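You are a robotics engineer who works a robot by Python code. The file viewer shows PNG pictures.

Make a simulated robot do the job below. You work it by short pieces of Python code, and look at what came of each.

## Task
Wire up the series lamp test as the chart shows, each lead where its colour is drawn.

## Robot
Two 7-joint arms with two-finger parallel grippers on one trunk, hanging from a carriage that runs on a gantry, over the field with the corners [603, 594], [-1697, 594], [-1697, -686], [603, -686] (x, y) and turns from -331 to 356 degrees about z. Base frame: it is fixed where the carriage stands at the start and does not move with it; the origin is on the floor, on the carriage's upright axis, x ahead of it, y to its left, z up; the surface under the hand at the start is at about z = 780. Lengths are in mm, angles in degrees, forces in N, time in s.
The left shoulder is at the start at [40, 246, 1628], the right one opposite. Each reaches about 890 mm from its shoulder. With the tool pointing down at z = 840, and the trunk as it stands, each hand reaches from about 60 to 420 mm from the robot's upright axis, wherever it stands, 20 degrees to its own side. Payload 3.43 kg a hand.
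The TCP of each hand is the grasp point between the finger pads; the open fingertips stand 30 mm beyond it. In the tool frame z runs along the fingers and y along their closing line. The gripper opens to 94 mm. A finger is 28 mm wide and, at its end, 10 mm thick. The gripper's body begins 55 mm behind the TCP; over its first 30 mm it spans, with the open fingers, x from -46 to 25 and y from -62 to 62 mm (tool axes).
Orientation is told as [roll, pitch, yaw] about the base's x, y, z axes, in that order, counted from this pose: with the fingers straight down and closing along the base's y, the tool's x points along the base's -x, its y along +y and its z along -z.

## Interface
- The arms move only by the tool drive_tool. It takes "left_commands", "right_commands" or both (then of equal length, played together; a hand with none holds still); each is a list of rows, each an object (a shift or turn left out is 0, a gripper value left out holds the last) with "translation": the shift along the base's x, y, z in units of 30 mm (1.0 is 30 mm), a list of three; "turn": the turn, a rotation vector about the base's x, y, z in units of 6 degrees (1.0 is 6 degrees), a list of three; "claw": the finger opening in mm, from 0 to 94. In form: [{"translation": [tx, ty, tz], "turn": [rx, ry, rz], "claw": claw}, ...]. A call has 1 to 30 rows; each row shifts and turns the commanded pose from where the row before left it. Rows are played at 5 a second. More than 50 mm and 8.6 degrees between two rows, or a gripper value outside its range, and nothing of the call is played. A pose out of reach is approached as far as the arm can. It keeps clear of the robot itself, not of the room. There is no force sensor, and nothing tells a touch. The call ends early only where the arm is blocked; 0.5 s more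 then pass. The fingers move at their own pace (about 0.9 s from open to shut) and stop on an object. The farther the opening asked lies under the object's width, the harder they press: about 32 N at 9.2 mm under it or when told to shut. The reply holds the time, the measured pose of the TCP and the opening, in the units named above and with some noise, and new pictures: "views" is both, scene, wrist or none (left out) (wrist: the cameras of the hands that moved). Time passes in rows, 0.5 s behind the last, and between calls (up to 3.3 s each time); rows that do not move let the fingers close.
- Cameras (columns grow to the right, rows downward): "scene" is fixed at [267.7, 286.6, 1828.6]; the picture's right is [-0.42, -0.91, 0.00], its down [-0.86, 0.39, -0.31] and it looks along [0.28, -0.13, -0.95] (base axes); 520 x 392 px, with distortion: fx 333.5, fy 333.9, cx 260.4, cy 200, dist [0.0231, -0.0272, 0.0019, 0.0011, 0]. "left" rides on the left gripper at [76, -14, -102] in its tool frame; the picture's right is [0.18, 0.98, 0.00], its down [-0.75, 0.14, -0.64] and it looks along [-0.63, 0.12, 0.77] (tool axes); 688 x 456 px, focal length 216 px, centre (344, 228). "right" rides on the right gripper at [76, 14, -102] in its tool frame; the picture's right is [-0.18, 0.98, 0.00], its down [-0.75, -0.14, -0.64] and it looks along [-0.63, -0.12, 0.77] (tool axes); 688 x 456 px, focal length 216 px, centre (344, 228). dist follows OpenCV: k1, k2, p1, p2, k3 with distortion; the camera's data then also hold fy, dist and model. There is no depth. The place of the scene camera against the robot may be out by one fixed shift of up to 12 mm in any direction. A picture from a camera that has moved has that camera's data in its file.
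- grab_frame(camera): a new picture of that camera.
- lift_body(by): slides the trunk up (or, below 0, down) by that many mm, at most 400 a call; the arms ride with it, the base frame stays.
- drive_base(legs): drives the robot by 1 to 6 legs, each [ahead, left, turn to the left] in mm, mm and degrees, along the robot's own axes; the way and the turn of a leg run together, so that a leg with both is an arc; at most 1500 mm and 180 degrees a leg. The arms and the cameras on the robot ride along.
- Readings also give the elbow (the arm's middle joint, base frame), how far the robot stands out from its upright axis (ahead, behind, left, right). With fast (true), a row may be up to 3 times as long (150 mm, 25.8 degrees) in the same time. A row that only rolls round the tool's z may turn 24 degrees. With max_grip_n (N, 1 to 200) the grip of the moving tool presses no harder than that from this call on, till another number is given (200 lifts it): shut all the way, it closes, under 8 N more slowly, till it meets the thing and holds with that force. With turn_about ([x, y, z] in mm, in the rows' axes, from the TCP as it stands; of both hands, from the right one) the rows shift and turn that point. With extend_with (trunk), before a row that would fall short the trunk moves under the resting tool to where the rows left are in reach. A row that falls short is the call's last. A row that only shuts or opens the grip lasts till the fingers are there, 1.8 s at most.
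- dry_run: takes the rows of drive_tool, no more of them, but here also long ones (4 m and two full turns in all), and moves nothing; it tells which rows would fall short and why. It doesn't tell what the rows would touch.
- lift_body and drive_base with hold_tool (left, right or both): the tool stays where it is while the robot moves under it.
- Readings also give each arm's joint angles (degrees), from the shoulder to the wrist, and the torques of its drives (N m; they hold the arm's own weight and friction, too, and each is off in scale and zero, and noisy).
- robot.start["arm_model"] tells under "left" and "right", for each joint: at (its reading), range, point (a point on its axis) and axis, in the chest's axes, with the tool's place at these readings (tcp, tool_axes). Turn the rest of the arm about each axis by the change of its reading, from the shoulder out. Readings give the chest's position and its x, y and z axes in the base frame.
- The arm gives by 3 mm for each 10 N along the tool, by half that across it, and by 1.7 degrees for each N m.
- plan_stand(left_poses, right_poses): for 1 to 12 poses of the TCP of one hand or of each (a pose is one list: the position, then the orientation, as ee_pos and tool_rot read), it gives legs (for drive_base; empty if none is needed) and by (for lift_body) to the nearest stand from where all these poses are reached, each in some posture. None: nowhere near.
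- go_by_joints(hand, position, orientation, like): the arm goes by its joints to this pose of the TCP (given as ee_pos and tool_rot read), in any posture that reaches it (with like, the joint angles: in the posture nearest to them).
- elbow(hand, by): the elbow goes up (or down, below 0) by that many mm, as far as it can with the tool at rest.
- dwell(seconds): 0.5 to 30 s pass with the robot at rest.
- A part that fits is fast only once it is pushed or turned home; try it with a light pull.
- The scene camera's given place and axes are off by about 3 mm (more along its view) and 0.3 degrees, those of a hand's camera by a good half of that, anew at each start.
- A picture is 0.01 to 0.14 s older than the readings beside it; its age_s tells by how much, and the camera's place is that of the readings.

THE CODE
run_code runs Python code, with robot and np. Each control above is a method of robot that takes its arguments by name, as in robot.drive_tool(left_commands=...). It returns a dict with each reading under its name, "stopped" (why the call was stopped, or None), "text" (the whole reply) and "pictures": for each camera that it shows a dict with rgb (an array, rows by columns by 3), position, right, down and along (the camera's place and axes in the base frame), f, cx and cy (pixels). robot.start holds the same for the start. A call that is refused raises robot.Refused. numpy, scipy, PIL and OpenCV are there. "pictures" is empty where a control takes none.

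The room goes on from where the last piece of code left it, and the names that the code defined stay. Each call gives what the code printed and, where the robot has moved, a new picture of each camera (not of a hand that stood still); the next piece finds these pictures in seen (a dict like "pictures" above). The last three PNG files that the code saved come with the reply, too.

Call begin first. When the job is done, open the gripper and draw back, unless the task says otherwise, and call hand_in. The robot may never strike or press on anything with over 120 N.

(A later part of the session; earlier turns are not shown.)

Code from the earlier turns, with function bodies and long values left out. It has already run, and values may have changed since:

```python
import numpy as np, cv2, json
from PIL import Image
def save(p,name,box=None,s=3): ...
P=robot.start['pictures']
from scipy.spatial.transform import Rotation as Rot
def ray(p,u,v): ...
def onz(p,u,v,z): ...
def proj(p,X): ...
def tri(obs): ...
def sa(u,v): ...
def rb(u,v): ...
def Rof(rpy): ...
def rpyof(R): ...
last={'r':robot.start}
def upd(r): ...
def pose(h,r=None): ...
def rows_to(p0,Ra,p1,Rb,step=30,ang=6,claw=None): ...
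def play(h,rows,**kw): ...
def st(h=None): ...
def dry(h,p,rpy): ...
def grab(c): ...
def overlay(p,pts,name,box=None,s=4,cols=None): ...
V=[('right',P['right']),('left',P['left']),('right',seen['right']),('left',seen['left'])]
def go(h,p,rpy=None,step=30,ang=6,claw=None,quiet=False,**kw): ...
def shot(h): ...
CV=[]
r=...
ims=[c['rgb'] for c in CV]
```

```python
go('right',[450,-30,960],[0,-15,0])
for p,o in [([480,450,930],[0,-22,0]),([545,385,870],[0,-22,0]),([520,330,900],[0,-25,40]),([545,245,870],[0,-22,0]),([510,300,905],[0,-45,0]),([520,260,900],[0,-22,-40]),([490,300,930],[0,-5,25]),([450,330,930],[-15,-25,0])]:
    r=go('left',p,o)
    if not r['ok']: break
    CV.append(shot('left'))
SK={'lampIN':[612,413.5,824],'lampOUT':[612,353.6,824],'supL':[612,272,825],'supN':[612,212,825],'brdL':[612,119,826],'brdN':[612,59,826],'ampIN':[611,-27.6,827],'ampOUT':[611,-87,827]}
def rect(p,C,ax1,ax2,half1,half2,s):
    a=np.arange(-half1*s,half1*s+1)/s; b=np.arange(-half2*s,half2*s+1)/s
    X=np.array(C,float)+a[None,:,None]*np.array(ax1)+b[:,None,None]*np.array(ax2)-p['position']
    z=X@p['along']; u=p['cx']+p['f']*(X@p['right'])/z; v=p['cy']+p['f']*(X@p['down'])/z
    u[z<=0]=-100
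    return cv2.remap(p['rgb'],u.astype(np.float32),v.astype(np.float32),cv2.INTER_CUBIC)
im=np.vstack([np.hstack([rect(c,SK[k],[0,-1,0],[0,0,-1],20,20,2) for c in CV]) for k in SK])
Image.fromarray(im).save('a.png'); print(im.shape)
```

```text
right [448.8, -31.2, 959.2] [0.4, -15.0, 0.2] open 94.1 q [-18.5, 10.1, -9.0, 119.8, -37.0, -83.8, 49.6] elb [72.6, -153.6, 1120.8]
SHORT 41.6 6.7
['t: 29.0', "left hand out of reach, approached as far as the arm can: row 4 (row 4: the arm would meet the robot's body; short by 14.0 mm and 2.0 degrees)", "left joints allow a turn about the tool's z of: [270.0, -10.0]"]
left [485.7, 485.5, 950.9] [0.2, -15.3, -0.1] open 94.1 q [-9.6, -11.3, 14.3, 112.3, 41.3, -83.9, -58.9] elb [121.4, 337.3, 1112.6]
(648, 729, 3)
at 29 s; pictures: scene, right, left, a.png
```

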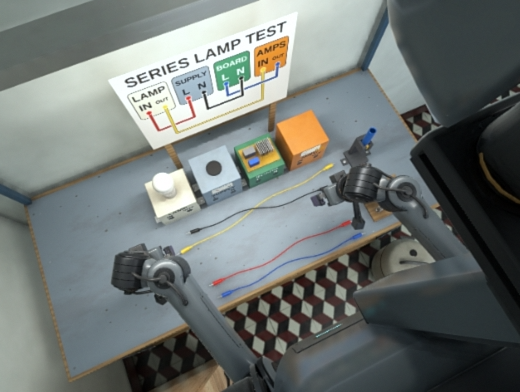

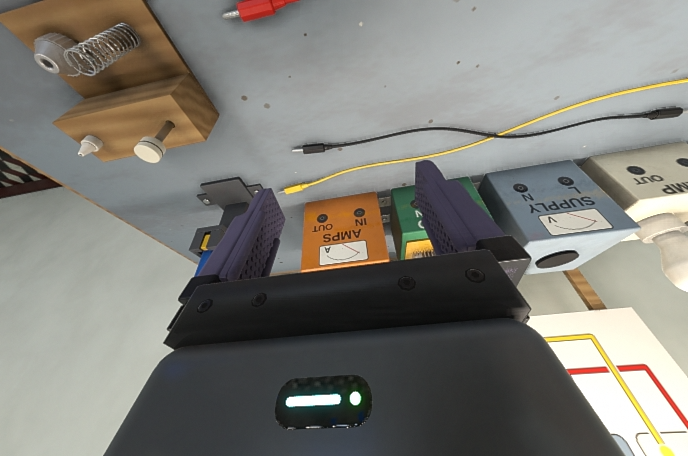

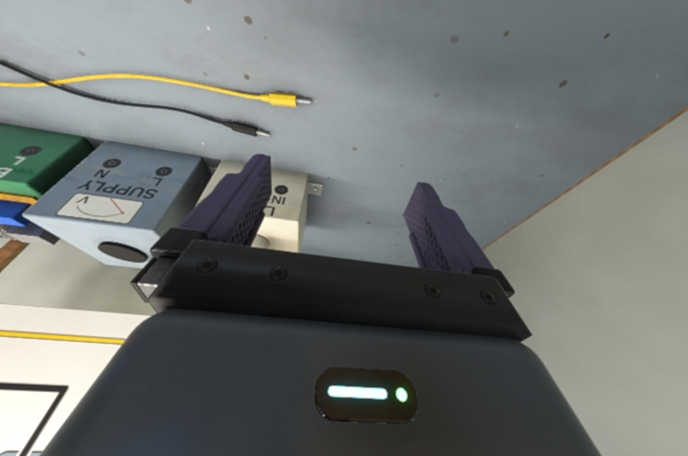

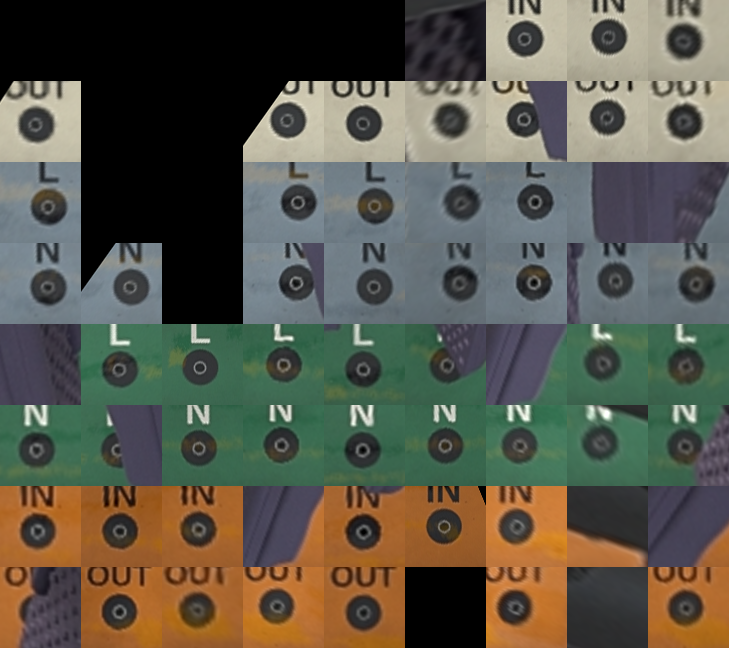

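```python
r=upd(robot.elbow(hand='left',by=30)); st('left')
for p,o in [([480,450,930],[0,-22,0]),([545,385,870],[0,-22,0]),([520,330,900],[0,-25,40]),([545,245,870],[0,-22,0]),([510,300,905],[0,-45,0]),([520,260,900],[0,-22,-40]),([490,300,930],[0,-5,25]),([450,330,930],[-15,-25,0])]:
    r=go('left',p,o)
    if not r['ok']: break
    CV.append(shot('left'))
im=np.vstack([np.hstack([rect(c,SK[k],[0,-1,0],[0,0,-1],20,20,2) for c in CV]) for k in SK])
Image.fromarray(im).save('a.png'); print(im.shape)
```

```text
left [485.7, 485.6, 950.9] [0.2, -15.3, -0.1] open 94.1 q [-9.6, -11.3, 14.3, 112.3, 41.3, -83.9, -58.9] elb [123.2, 336.1, 1112.0]
left [482.4, 449.8, 930.7] [0.0, -22.1, -0.1] open 94.1 q [-20.2, -5.6, 16.4, 114.5, -21.7, -71.0, 4.7] elb [60.7, 371.6, 1115.5]
left [543.1, 385.3, 870.2] [0.1, -22.1, -0.1] open 94.1 q [-10.9, 4.2, -4.8, 96.6, -1.8, -63.4, 8.0] elb [114.2, 418.2, 1106.8]
left [519.6, 328.6, 898.7] [-0.3, -25.1, 40.2] open 94.1 q [3.4, 14.2, -48.0, 93.6, 66.6, -75.7, 22.8] elb [186.3, 455.7, 1110.8]
left [544.7, 245.8, 871.7] [0.2, -21.8, -0.1] open 94.1 q [-2.5, 4.8, -32.4, 90.3, 22.6, -65.5, 10.8] elb [162.6, 410.0, 1105.1]
left [509.7, 299.5, 904.3] [0.1, -44.9, 0.0] open 94.1 q [-15.7, 17.5, -36.2, 103.9, 31.3, -40.1, 11.8] elb [83.7, 480.6, 1121.3]
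left [521.4, 259.5, 900.8] [0.0, -22.6, -39.9] open 94.1 q [-4.5, 11.1, -16.0, 98.6, -41.8, -63.4, 20.8] elb [151.8, 452.7, 1108.5]
left [490.1, 299.7, 928.6] [-0.1, -4.6, 25.1] open 94.1 q [-7.3, 4.4, -16.2, 105.6, -12.0, -93.9, 53.8] elb [137.7, 416.0, 1104.1]
left [449.2, 330.4, 930.7] [-15.3, -25.1, 0.2] open 94.1 q [-26.3, 0.2, 5.8, 116.6, -41.7, -59.5, 34.1] elb [23.9, 401.5, 1127.2]
(648, 1377, 3)
at 47 s; pictures: scene, left, a.png
```

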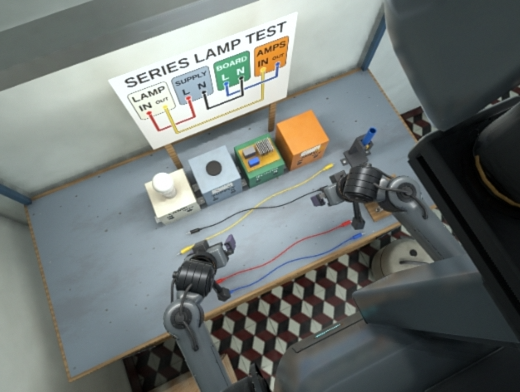

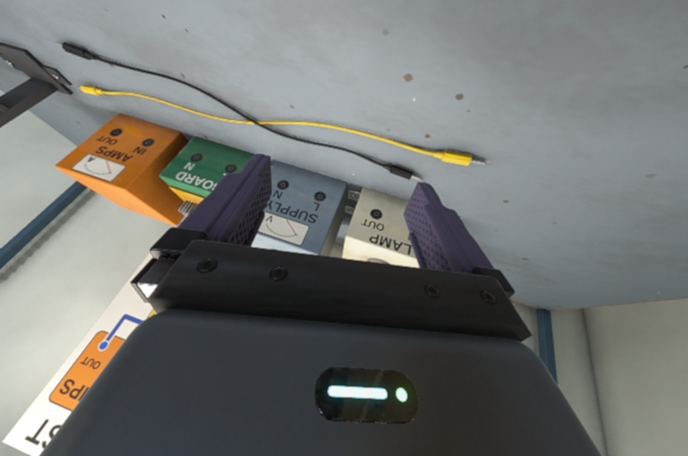

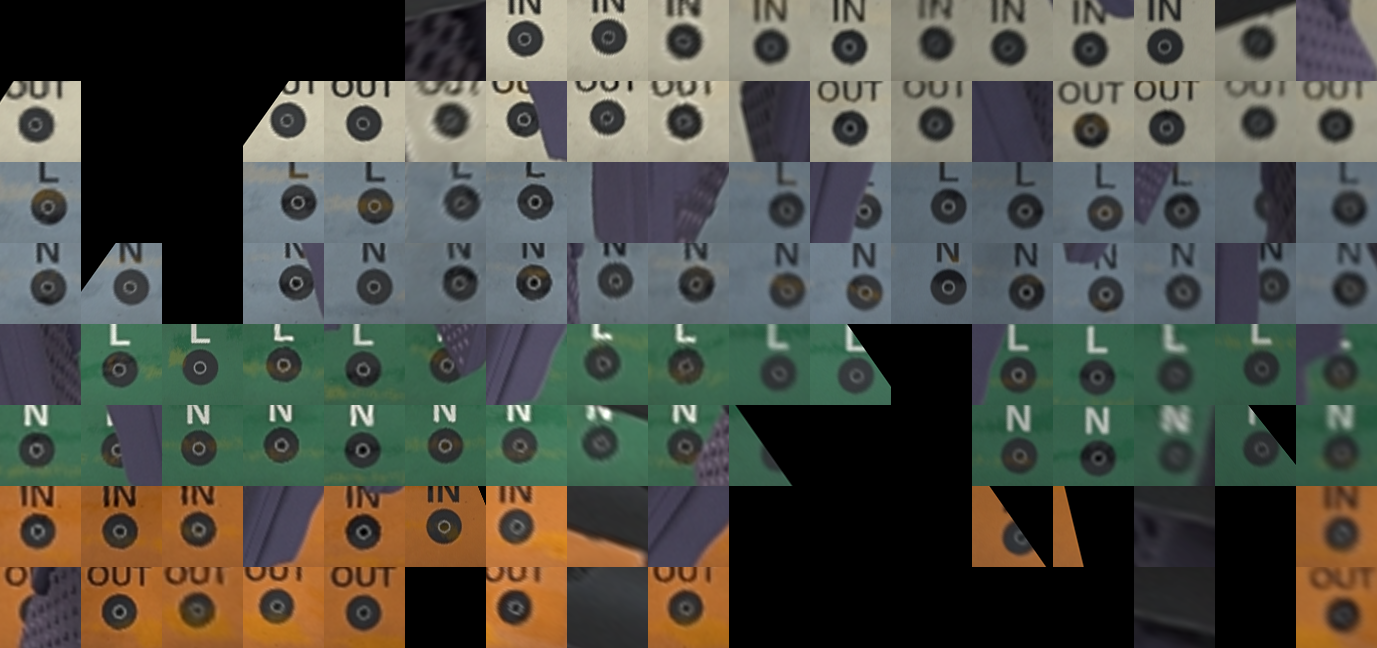

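```python
from scipy.optimize import least_squares
from scipy.ndimage import map_coordinates, gaussian_filter
for c in CV[:3]+CV[-3:]:
    print(c['h'],c['R'].T@(c['position']-c['tcp']), np.round(c['R'].T@c['along']*100,2), np.round(c['R'].T@c['right']*100,2))
def det_socket(p,C,search=8):
    s=4;H=22
    im=rect(p,C,[0,-1,0],[0,0,-1],H,H,s).astype(float)
    g=gaussian_filter(im.max(2),1.5)
    th=np.linspace(0,2*np.pi,48,endpoint=False);cs,sn=np.cos(th),np.sin(th)
    def prof(x,y,r): return map_coordinates(g,[(y+H+r*sn)*s,(x+H+r*cs)*s],order=1)
    best=None
    for x in np.arange(-search,search+.1,1):
        for y in np.arange(-search,search+.1,1):
            d=prof(x,y,10.5)-prof(x,y,7.5); sc=np.mean(np.minimum(d,40))
            if best is None or sc>best[0]: best=(sc,x,y)
    sc,x,y=best
    for it in range(2):
        rs=np.arange(6.5,11.6,.1); Pf=np.array([prof(x,y,r) for r in rs]); D=np.gradient(Pf,axis=0)
        D=np.maximum(D,0)**3; rr=(D*rs[:,None]).sum(0)/(D.sum(0)+1e-9)
        f=least_squares(lambda q:q[0]+q[1]*cs+q[2]*sn-rr,[9,0,0],loss='soft_l1',f_scale=.2)
        x+=f.x[1];y+=f.x[2]
    d=prof(x,y,11)-prof(x,y,7)
    rms=np.sqrt(np.mean(f.fun**2))
    X=np.array(C,float)+[0,-x,-y]
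    return proj(p,X),X,np.percentile(d,8),rms,f.x[0]
OB=[]
for i,c in enumerate(CV):
    for k in SK:
        uv,X,q,rms,rad=det_socket(c,SK[k])
        if q>15 and rms<.35 and 8<uv[0]<680: OB.append((i,k,uv,rms,rad))
print(len(OB),np.mean([o[4] for o in OB]))
names=list(SK)
def corr(p,q):
    Rc=np.array([p['right'],p['down'],p['along']]).T
    R2=Rc@Rot.from_rotvec(np.radians(q[3:6])).as_matrix()
    o=dict(p);o['position']=p['position']+Rc@q[:3];o['right'],o['down'],o['along']=R2.T
    if len(q)>6:o['f']=p['f']*(1+q[6]/100)
    return o
def res(x,parts=False):
    S_=x[:24].reshape(8,3);Q={'right':x[24:31],'left':x[31:38]};E=x[38:].reshape(-1,6)
    cams=[corr(corr(c,Q[c['h']]),E[i]) for i,c in enumerate(CV)]
    r=np.array([proj(cams[i],S_[names.index(k)])-uv for i,k,uv,_,_ in OB])
    if parts: return r
    sg=np.array([1.7]*3+[.2]*3+[.1])
    return np.concatenate([r.ravel()/.15,Q['right']/sg,Q['left']/sg,(E/np.array([.4]*3+[.06]*3)).ravel()])
x0=np.concatenate([np.array([SK[k] for k in names],float).ravel(),np.zeros(14+6*len(CV))])
f=least_squares(res,x0,loss='soft_l1',f_scale=2)
cov=np.linalg.inv(f.jac.T@f.jac);sd=np.sqrt(np.diag(cov))
print(f.x[:24].reshape(8,3),sd[:6]);print(f.x[24:31],sd[24:31]);print(f.x[31:38],sd[31:38]);print(f.x[38:].reshape(-1,6));print(res(f.x,True).std(0),np.abs(res(f.x,True)).max())
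```

```text
right [  76.9    14.56 -102.8 ] [-62.99 -11.5   76.81] [-18.24  98.32  -0.25]
right [  76.04   15.56 -102.18] [-62.93 -11.84  76.81] [-18.42  98.29   0.05]
right [  76.1    14.11 -101.93] [-63.13 -11.49  76.71] [-18.36  98.3   -0.39]
left [  76.54  -15.   -103.35] [-62.84  11.67  76.91] [18.49 98.28  0.19]
left [  76.16  -14.88 -103.96] [-62.98  11.85  76.77] [18.45 98.28 -0.05]
left [  75.29  -14.44 -101.99] [-63.19  11.74  76.6 ] [18.37 98.29  0.1 ]
77 8.813407600105563
[[614.29 415.17 822.12]
 [614.39 355.37 822.02]
 [614.4  267.54 821.96]
 [614.41 207.66 821.92]
 [614.35 119.88 821.93]
 [614.42  59.99 821.8 ]
 [614.39 -27.72 821.75]
 [614.52 -87.7  821.63]] [0.51 0.47 0.74 0.45 0.43 0.71]
[-0.43 -1.75  1.23 -0.08  0.04  0.24  0.08] [0.39 0.65 0.5  0.07 0.07 0.07 0.1 ]
[ 1.21  1.21  4.26 -0.15 -0.01  0.05 -0.01] [0.43 0.67 0.49 0.08 0.07 0.07 0.09]
[[-0.35  0.37  0.3  -0.04 -0.05  0.03]
 [-0.42  0.55  0.05 -0.04 -0.04 -0.01]
 [ 0.11  0.02  0.17 -0.01  0.02 -0.01]
 [ 0.58 -0.73 -0.79  0.06  0.02  0.06]
 [ 0.    0.04  0.05 -0.    0.04 -0.04]
 [ 0.72  0.24 -0.23 -0.02  0.05  0.01]
 [ 0.05 -0.26  0.2   0.01 -0.01 -0.03]
 [-0.06 -0.31 -0.62  0.04  0.04 -0.03]
 [-0.53 -0.08  0.9  -0.   -0.06  0.03]
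 [ 0.15 -0.02  0.34 -0.01  0.04  0.04]
 [-0.19  0.49 -0.89 -0.02 -0.04 -0.08]
 [-0.18 -0.29  0.17 -0.   -0.01  0.02]
 [ 0.4   0.45  0.04 -0.03 -0.    0.01]
 [-0.6   0.1  -0.05 -0.01 -0.02 -0.05]
 [ 0.07 -0.16  0.42  0.   -0.01 -0.01]
 [ 0.1  -0.02  0.    0.    0.01  0.  ]
 [ 0.23 -0.42 -0.11  0.06  0.02  0.05]]
[0.04 0.04] 0.13226164552293085
at 47 s; pictures: none, as the robot has not moved
```

```python
SKT={k:f.x[3*i:3*i+3].copy() for i,k in enumerate(names)}
Q={'right':f.x[24:31].copy(),'left':f.x[31:38].copy()};E=f.x[38:].reshape(-1,6)
CC=[corr(corr(c,Q[c['h']]),E[i]) for i,c in enumerate(CV)]
# bench height by photo-consistency of the specks
def hp(im):
    g=im.astype(float).mean(2); return gaussian_filter(g,1)-gaussian_filter(g,8)
for C,ids in [([470,-50],[0,2,8]),([450,200],[3,5,7,8]),([450,400],[9,15,16])]:
    out=[]
    zs=np.arange(774,788,.5)
    for z in zs:
        ims=[hp(rect(CC[i],[C[0],C[1],z],[0,-1,0],[-1,0,0],50,22,2)) for i in ids]
        sc=[np.corrcoef(np.clip(ims[a],-20,20).ravel(),np.clip(ims[b],-20,20).ravel())[0,1] for a in range(len(ims)) for b in range(a)]
        out.append(np.nanmean(sc))
    print(C,zs[np.argmax(out)],np.max(out))
im=np.vstack([np.hstack([rect(CC[i],[510,-75,786],[0,-1,0],[-1,0,0],45,22,5) for i in ii]) for ii in([0,2,4],[8,5,7])]+[np.hstack([rect(CC[i],[510,412,786],[0,-1,0],[-1,0,0],45,22,5) for i in (9,15,16)])])
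Image.fromarray(im).save('a.png')
overlay(CC[2],[],'b.png',(0,0,688,300),2)
```

```text
[470, -50] 779.5 0.6791635870083957
numpy/lib/_function_base_impl.py:3065: RuntimeWarning: invalid value encountered in divide
  c /= stddev[:, None]
numpy/lib/_function_base_impl.py:3066: RuntimeWarning: invalid value encountered in divide
  c /= stddev[None, :]
[450, 200] 780.5 0.42018398768145176
[450, 400] 780.5 0.41158076978591746
at 47 s; pictures: a.png, b.png
```

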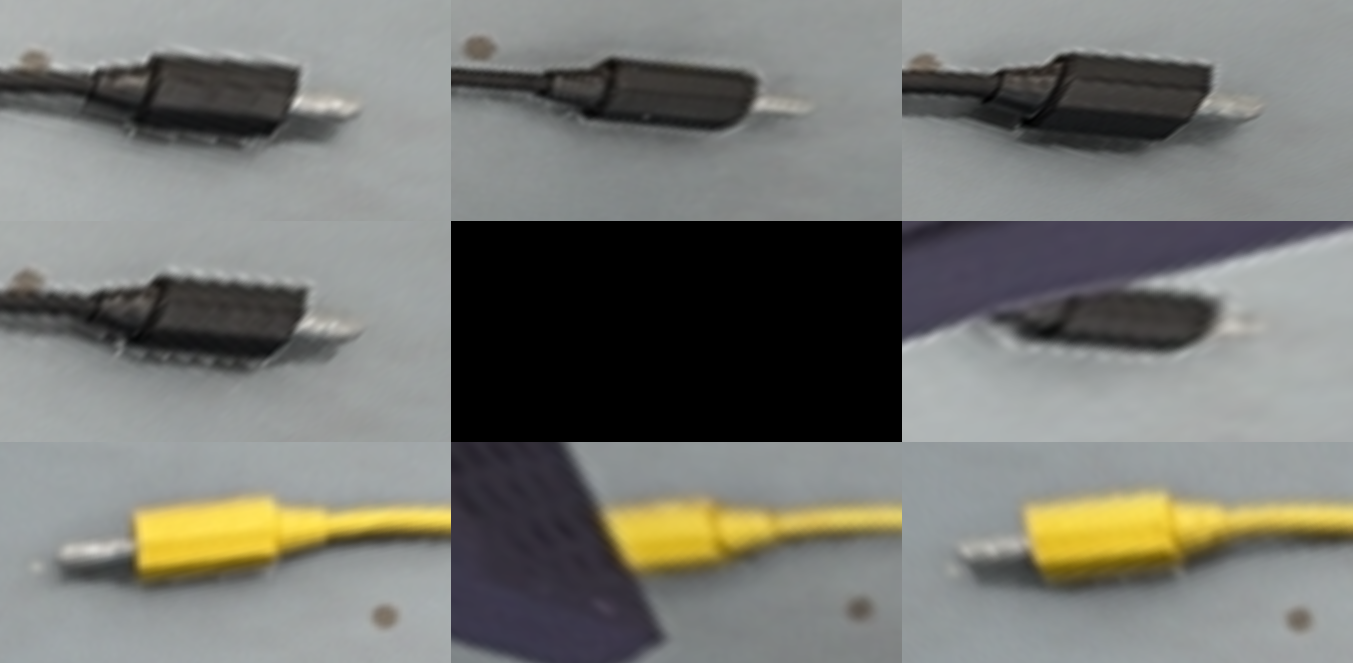

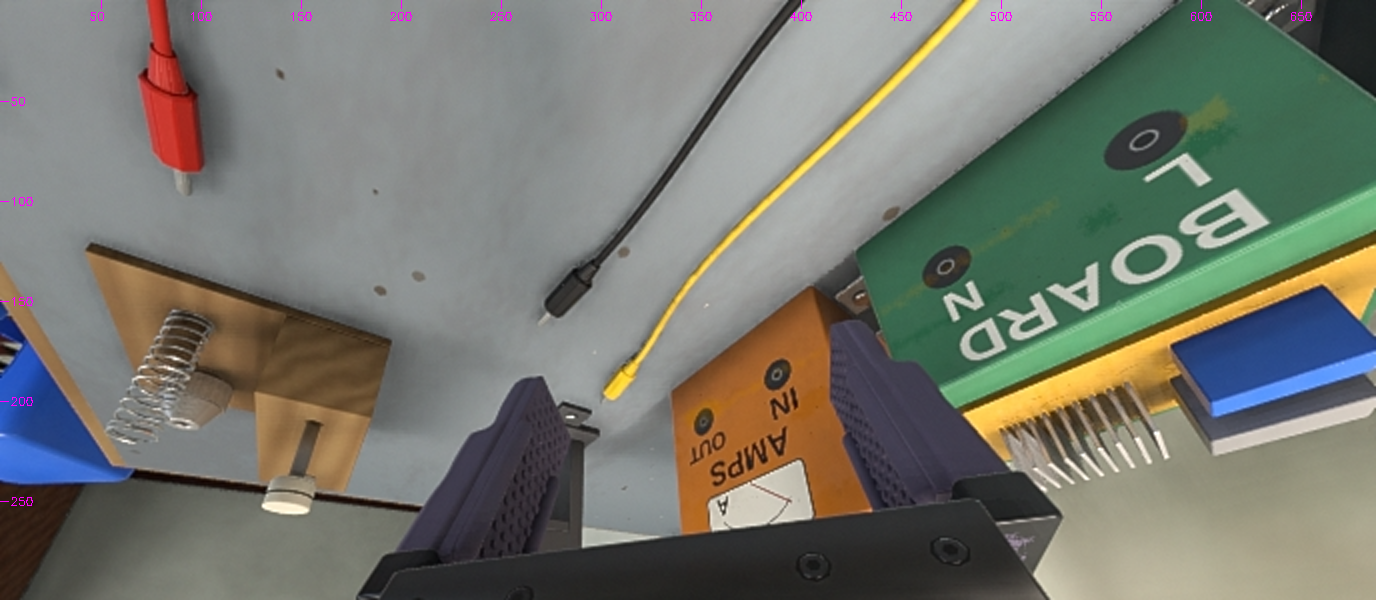

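```python
def grid(im,C,a1,a2,h1,h2,s,stp,i1,i2):
    im=im.copy()
    for t in np.arange(-h1,h1+1):
        v=C[i1]+t*a1[i1]
        if round(v)%stp==0:
            x=int(round((t+h1)*s)); cv2.line(im,(x,0),(x,10),(255,0,255),1); cv2.putText(im,str(int(round(v))),(x-12,22),0,.38,(255,0,255),1)
    for t in np.arange(-h2,h2+1):
        v=C[i2]+t*a2[i2]
        if round(v)%stp==0:
            y=int(round((t+h2)*s)); cv2.line(im,(0,y),(10,y),(255,0,255),1); cv2.putText(im,str(int(round(v))),(12,y+4),0,.38,(255,0,255),1)
    return im
def top(p,C,h1,h2,s,stp=20): return grid(rect(p,C,[0,-1,0],[-1,0,0],h1,h2,s),C,[0,-1,0],[-1,0,0],h1,h2,s,stp,1,0)
def front(p,C,h1,h2,s,stp=20): return grid(rect(p,C,[0,-1,0],[0,0,-1],h1,h2,s),C,[0,-1,0],[0,0,-1],h1,h2,s,stp,1,2)
PR=corr(P['right'],Q['right']);PL=corr(P['left'],Q['left'])
Image.fromarray(np.vstack([top(PR,[470,100,786],380,190,2),front(PR,[614.4,100,860],380,90,2)])).save('a.png')
print('blue handle top',tri([(CC[0],114,367),(corr(V[2][1],Q['right']),163,331)]))
overlay(CC[0],[],'b.png',(0,100,344,400),4)
overlay(CC[1],[],'c.png',(0,50,344,400),3)
```

```text
blue handle top (array([ 568.74, -227.26,  962.08]), [2.96, 2.96])
at 47 s; pictures: a.png, b.png, c.png
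```

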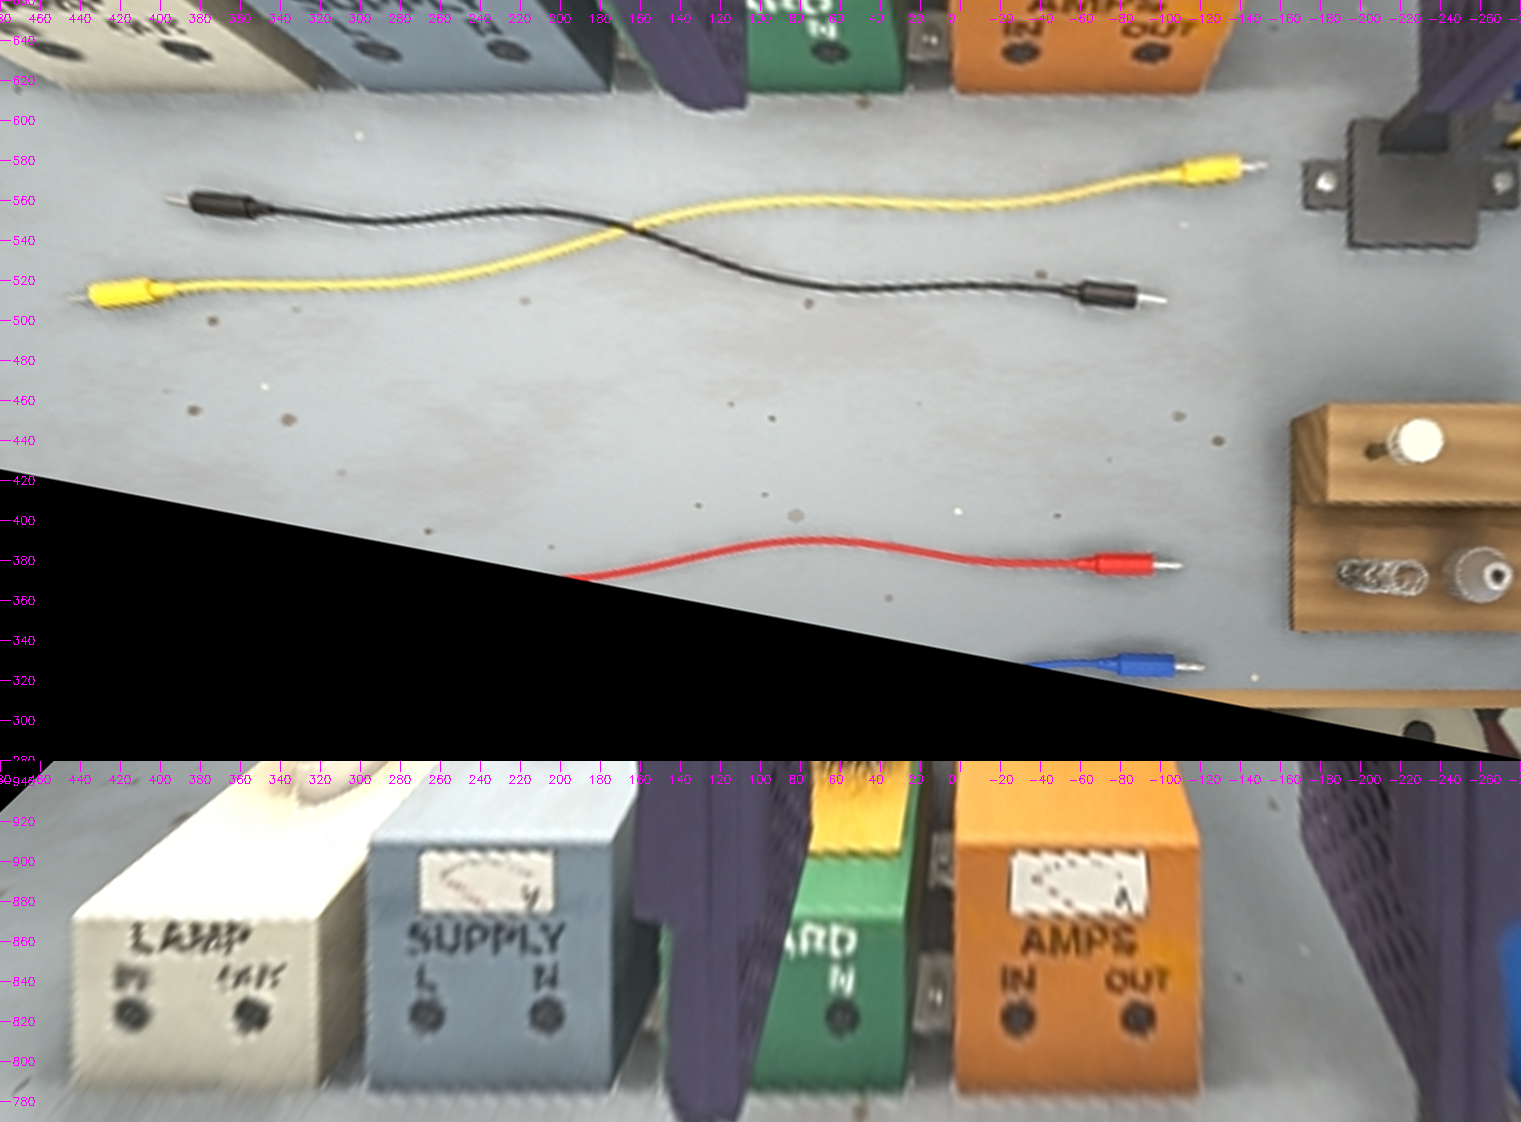

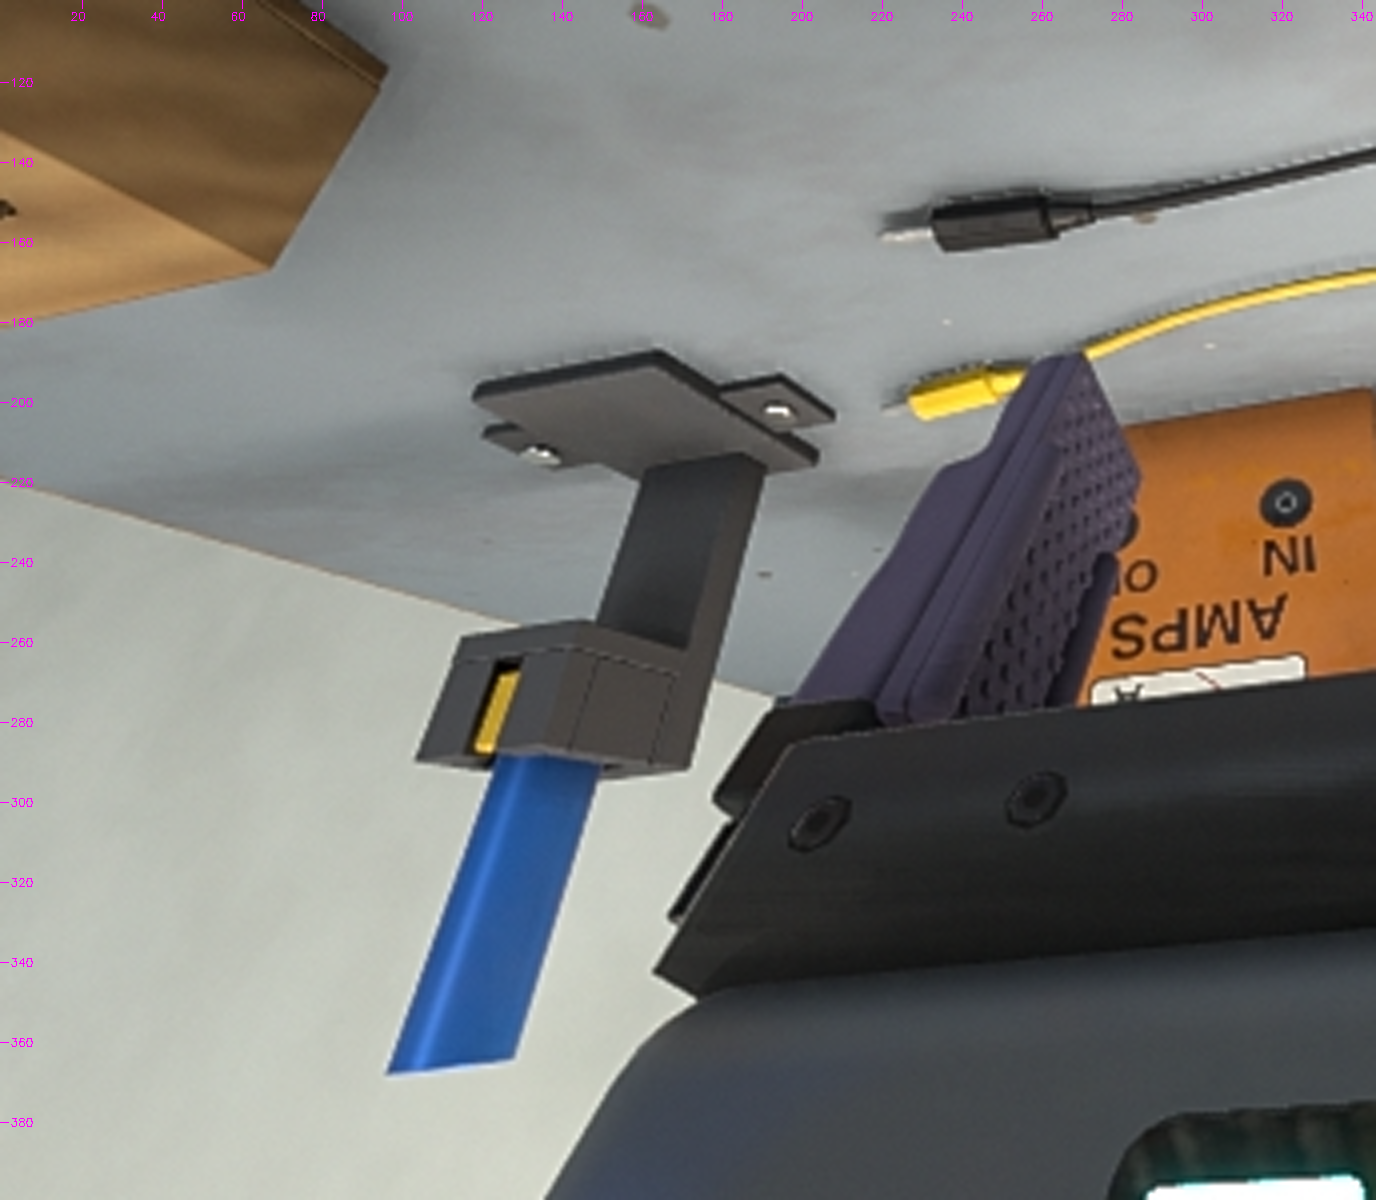

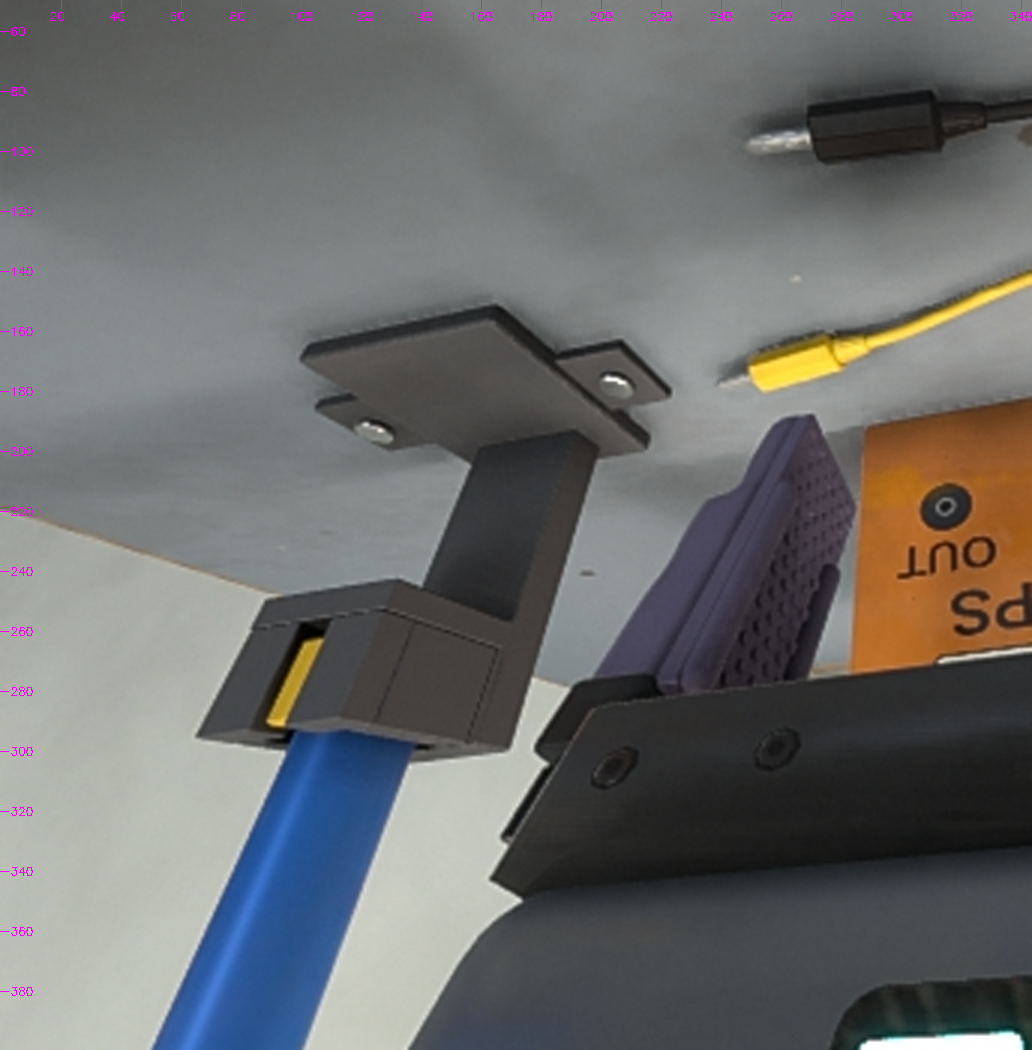

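```python
A=[];B=[]
for i in range(8):
    c=shot('right'); A.append(np.r_[c['tcp'],rpyof(c['R'])]); B.append(np.r_[c['position'],c['along']*57.3,c['right']*57.3])
print(np.array(A));print(np.array(B))
TH=18
def tipR(yaw,th=None): return Rof([0,-(TH if th is None else th),yaw])
def tcp_for(tip,R): return np.array(tip,float)-R@np.array([0,0,30.])
go('left',[450,450,930],[0,-20,0])
R=tipR(-93); dry('right',tcp_for([513,-70,850],R),[0,-TH,-93])
```

```text
[[449.  -31.2 959.2   0.3 -15.    0.2]
 [449.  -31.2 959.2   0.3 -15.    0.2]
 [449.  -31.2 959.2   0.3 -15.    0.2]
 [449.  -31.2 959.2   0.3 -15.    0.2]
 [449.  -31.2 959.2   0.3 -15.    0.2]
 [449.  -31.1 959.2   0.3 -15.    0.2]
 [449.  -31.2 959.2   0.3 -15.    0.2]
 [449.  -31.2 959.2   0.3 -15.    0.2]]
[[ 348.2   -18.2  1039.2    46.34   -6.29  -33.11    9.82   56.37    3.04]
 [ 348.2   -18.2  1039.2    46.34   -6.29  -33.11    9.82   56.37    3.04]
 [ 348.2   -18.2  1039.2    46.34   -6.29  -33.11    9.82   56.37    3.04]
 [ 348.2   -18.2  1039.2    46.34   -6.29  -33.11    9.82   56.37    3.04]
 [ 348.2   -18.2  1039.2    46.34   -6.28  -33.11    9.82   56.37    3.04]
 [ 348.2   -18.2  1039.2    46.34   -6.28  -33.11    9.82   56.37    3.04]
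 [ 348.2   -18.2  1039.2    46.34   -6.28  -33.11    9.82   56.37    3.04]
 [ 348.2   -18.2  1039.2    46.34   -6.28  -33.11    9.82   56.37    3.04]]
left [452.1, 451.1, 930.5] [0.0, -19.8, -0.3] open 94.1 q [-23.7, 6.6, 13.6, 116.2, -42.9, -68.9, 35.1] elb [44.3, 443.0, 1123.9]
every row is in reach
at 51 s; pictures: scene, left
```

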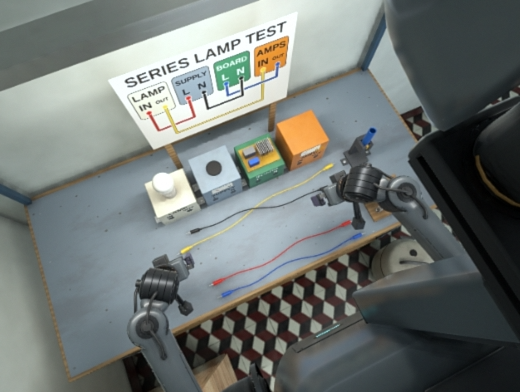

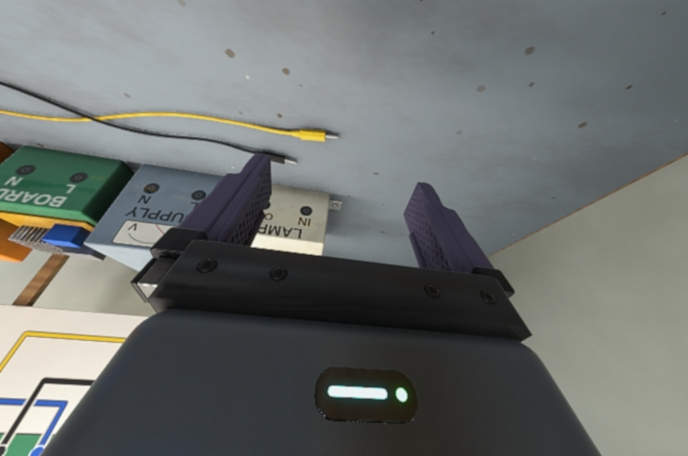

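```python
def cshot(h):
    c=shot(h); o=corr(c,Q[h]); return o
R=tipR(-93)
go('right',[490,-30,900],[0,-TH,-50],claw=30)
go('right',tcp_for([513,-70,825],R),[0,-TH,-93])
c=cshot('right')
Image.fromarray(top(c,[513,-75,786],50,35,8,5)).save('a.png')
t,Rt=pose('right')
overlay(c,[t+Rt@np.array([x,y,30]) for x in(-14,14) for y in(-15,15)],'b.png',(270,90,430,250),6)
```

```text
right [489.5, -29.6, 900.2] [-0.4, -18.4, -50.2] open 29.8 q [0.7, 23.3, -39.0, 102.2, -3.0, -88.5, 94.3] elb [172.8, -211.6, 1127.9]
right [514.9, -61.0, 854.5] [0.2, -18.1, -93.0] open 29.8 q [5.3, 14.5, -34.3, 84.5, 13.7, -91.4, 111.9] elb [205.1, -166.5, 1115.0]
at 56 s; pictures: scene, right, a.png, b.png
```

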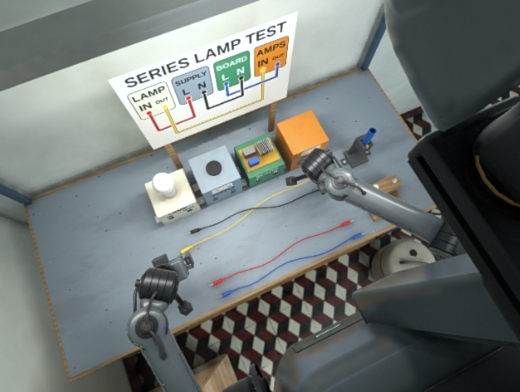

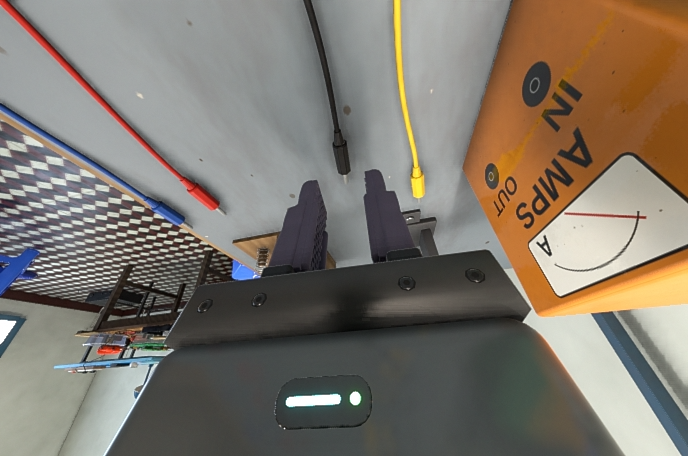

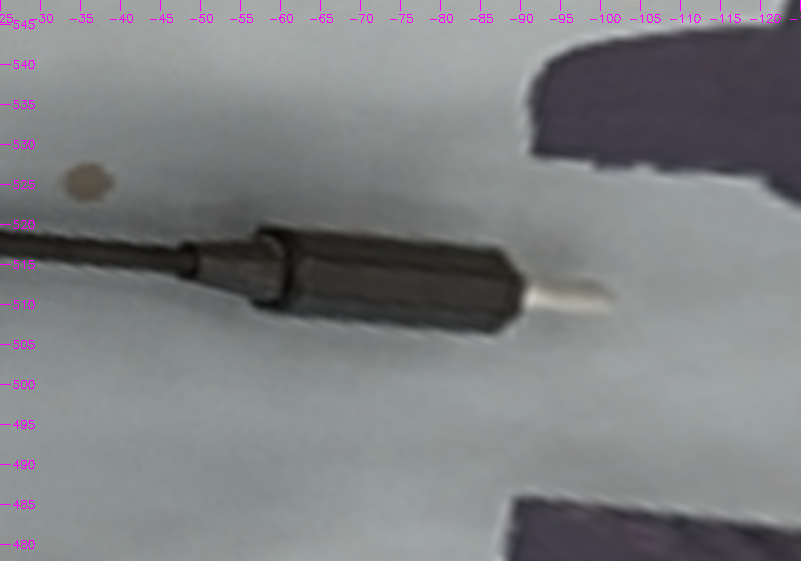

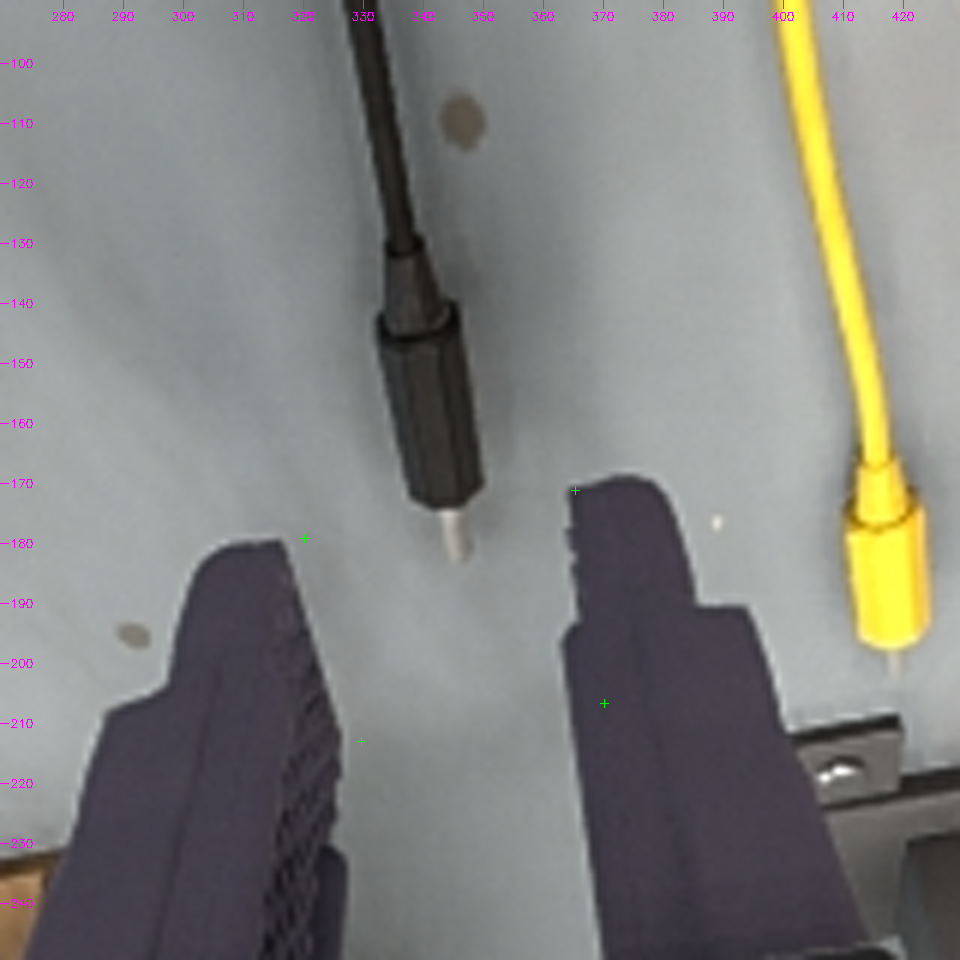

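```python
def camR(p): return np.array([p['right'],p['down'],p['along']]).T
MT={}
for h in('left','right'):
    cs=[corr(c_,Q[h]) for c_ in CV if c_['h']==h]
    pos=np.mean([c_['R'].T@(c_['position']-c_['tcp']) for c_ in cs],0)
    Rm=Rot.from_matrix([c_['R'].T@camR(c_) for c_ in cs]).mean().as_matrix()
    MT[h]=(pos,Rm); print(h,pos,Rm.T*100)
def toolcam(h,p):
    o=dict(p); o['position']=MT[h][0]; o['right'],o['down'],o['along']=MT[h][1].T; return o
tc=toolcam('right',c)
for uv in [(316.7,179.7),(364.3,170.3),(326.5,212.5),(270.7,187.5),(415.5,162),(285,218),(415,199)]: print(uv,onz(tc,*uv,30))
tl=toolcam('left',CC[-1])
overlay(CC[10],[proj(tl,[x,y,30]) for x in(-14,14) for y in(-47,47)],'a.png',(240,135,450,240),7)
```

```text
left [  73.04  -12.84 -100.35] [[ 18.29  98.31   0.04]
 [-75.2   14.01 -64.41]
 [-63.33  11.75  76.49]]
right [  77.11   14.38 -100.26] [[-18.6   98.25  -0.39]
 [-75.16 -14.49 -64.35]
 [-63.28 -11.68  76.55]]
(316.7, 179.7) [ 13.88 -15.47  30.  ]
(364.3, 170.3) [14.56 16.33 30.  ]
(326.5, 212.5) [-13.37 -15.44  30.  ]
(270.7, 187.5) [ 14.11 -47.65  30.  ]
(415.5, 162) [14.04 48.57 30.  ]
(285, 218) [-12.43 -47.46  30.  ]
(415, 199) [-13.74  48.85  30.  ]
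at 56 s; pictures: a.png
```

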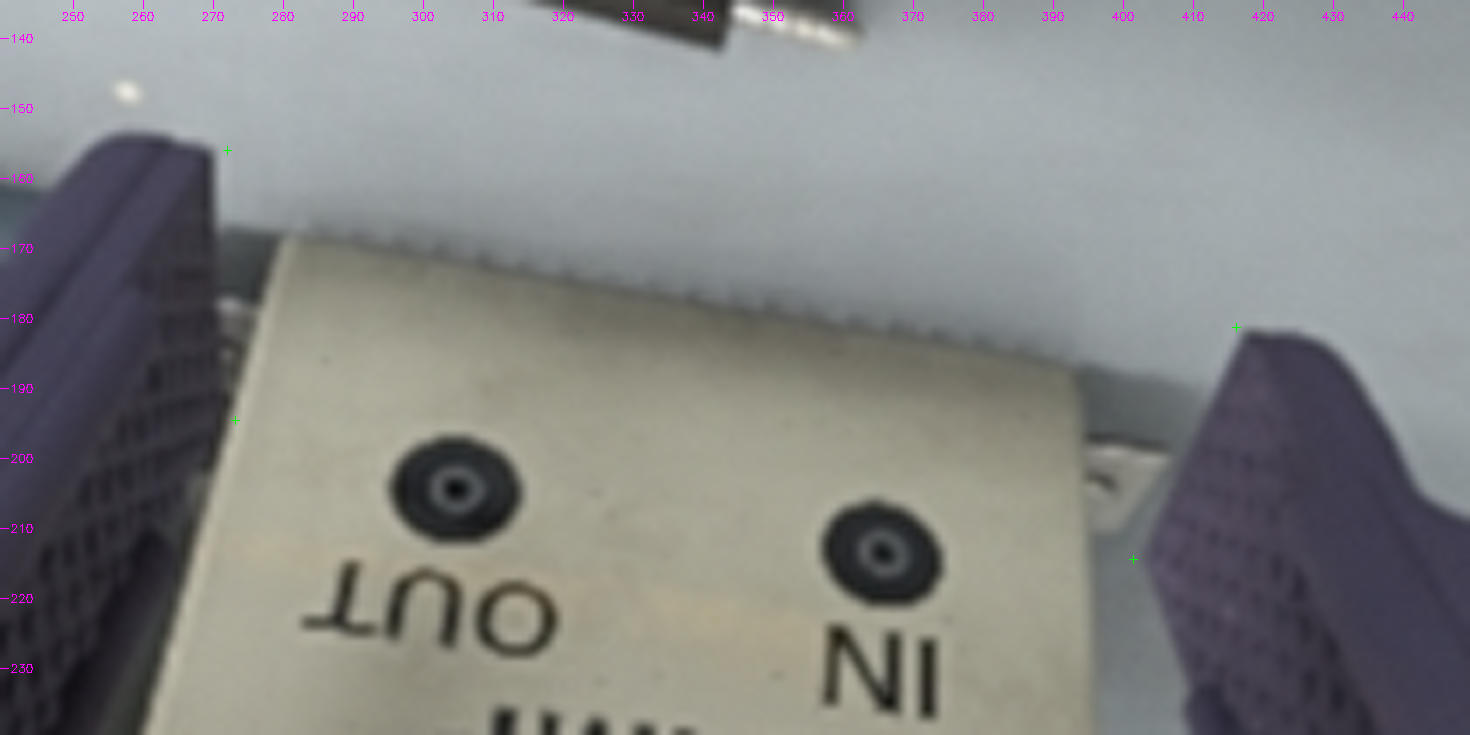

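```python
MT['right']=(MT['right'][0]-np.array([0,.45,0]),MT['right'][1])
def est(p):
    h=p['h']; R=camR(p)@MT[h][1].T; return p['position']-R@MT[h][0],R
def loc(p,verbose=True,skip=()):
    ob=[]
    for k,X in SKT.items():
        if k in skip: continue
        d=X-p['position']
        if d@p['along']<20 or np.linalg.norm(d)>420: continue
        uv=proj(p,X)
        if not(12<uv[0]<676 and 12<uv[1]<330): continue
        uv,Y,q,rms,rad=det_socket(p,X,3)
        if q>15 and rms<.3 and abs(rad-8.8)<.4: ob.append((k,uv))
    if not ob:
        if verbose: print('loc: no sockets')
        return p
    fr=lambda e:np.concatenate([np.concatenate([proj(corr(p,e),SKT[k])-uv for k,uv in ob])/.12,e/np.array([.55]*3+[.07]*3)])
    g=least_squares(fr,np.zeros(6))
    if verbose: print('loc',[k for k,_ in ob],'shift',camR(p)@g.x[:3],'rot',g.x[3:],'res',np.abs(g.fun[:-6]).max()*.12)
    return corr(p,g.x)
def look(h,verbose=True):
    p=loc(cshot(h),verbose); t,R=est(p)
    if verbose: print(h,'est',t,rpyof(R),'tip',t+R@[0,0,30],'read',p['tcp'],rpyof(p['R']))
    return p
def rel(h,d,rv=(0,0,0),step=30,ang=6,claw=None,quiet=False,**kw):
    p0,Ra=pose(h)
    r=play(h,rows_to(np.zeros(3),np.eye(3),d,Rot.from_rotvec(rv,degrees=True).as_matrix(),step,ang,claw),**kw)
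    p1,R1=pose(h); e=p1-p0-np.array(d)
    r['ok']=not(np.linalg.norm(e)>4 or r['stopped'])
    if not r['ok']: print('SHORT',e,[l for l in r['text'].split('\n') if not l.startswith(('left_','right_','chest','stands','robot x','trunk travel'))])
    if not quiet: st(h)
    return r
def goe(p,t1,R1,**kw):
    t,R=est(p); return rel(p['h'],np.array(t1)-t,Rot.from_matrix(R1@R.T).as_rotvec(degrees=True),**kw)
def wire(sh,d):
    d=np.array(d,float);d/=np.linalg.norm(d);a=np.cross(d,[0,0,1]);a/=np.linalg.norm(a);b=np.cross(a,d)
    th=np.linspace(0,2*np.pi,25);sh=np.array(sh,float)
    ring=lambda s,r:[sh+s*d+r*(a*np.cos(t)+b*np.sin(t)) for t in th]
    return [ring(0,5.6),ring(-28,5.6),ring(-39,2.8),[sh,sh+15*d],ring(13,2)]
def draw(p,lines,C,half=45,s=8,pts=()):
    u,v=proj(p,C); box=[max(0,int(u-half)),max(0,int(v-half)),int(u+half),int(v+half)]
    im=overlay(p,pts,None,box,s)
    for L_ in lines:
        P_=np.array([(proj(p,X)-box[:2]+.5)*s-.5 for X in L_])
        cv2.polylines(im,[np.round(P_*16).astype(np.int32)],False,(0,255,0),1,cv2.LINE_AA,4)
    return im
def dirv(yaw): return np.array([np.cos(np.radians(yaw)),np.sin(np.radians(yaw)),0])
def grip_pose(sh,yaw,hc=1.2,back=17.5,th=None):
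    th=TH if th is None else th
    R=tipR(yaw,th); tip=np.array(sh,float)-back*dirv(yaw); tip[2]=780+hc+14*np.sin(np.radians(th))
    return tcp_for(tip,R),R
c=look('right')
t,R=grip_pose([511.9,-85.7,785.5],-95.2)
goe(c,t+[0,0,12],R,claw=26)
c=look('right')
Image.fromarray(np.hstack([draw(c,wire([511.9,-85.7,785.5],dirv(-95.2)),[512,-75,786])])).save('a.png')
```

```text
loc ['ampIN', 'ampOUT'] shift [-0.02 -0.35  0.08] rot [-0.03  0.02 -0.  ] res 0.05445019785088334
right est [513.46 -61.44 854.33] [  0.1  -17.98 -92.89] tip [513.04 -70.69 825.8 ] read [515.  -60.9 854.6] [  0.2 -18.1 -92.9]
right [515.3, -57.9, 825.8] [-0.1, -18.1, -95.0] open 26.1 q [6.4, 12.0, -34.2, 77.6, 14.6, -87.3, 112.8] elb [211.5, -152.8, 1115.5]
loc ['ampIN', 'ampOUT'] shift [-0.91 -0.05 -0.36] rot [-0.04 -0.   -0.02] res 0.06353554750546664
right est [514.63 -59.31 825.51] [ -0.12 -18.07 -95.03] tip [513.75 -68.58 796.99] read [515.3 -58.2 825.9] [ -0.1 -18.1 -95. ]
at 57 s; pictures: scene, right, a.png
```

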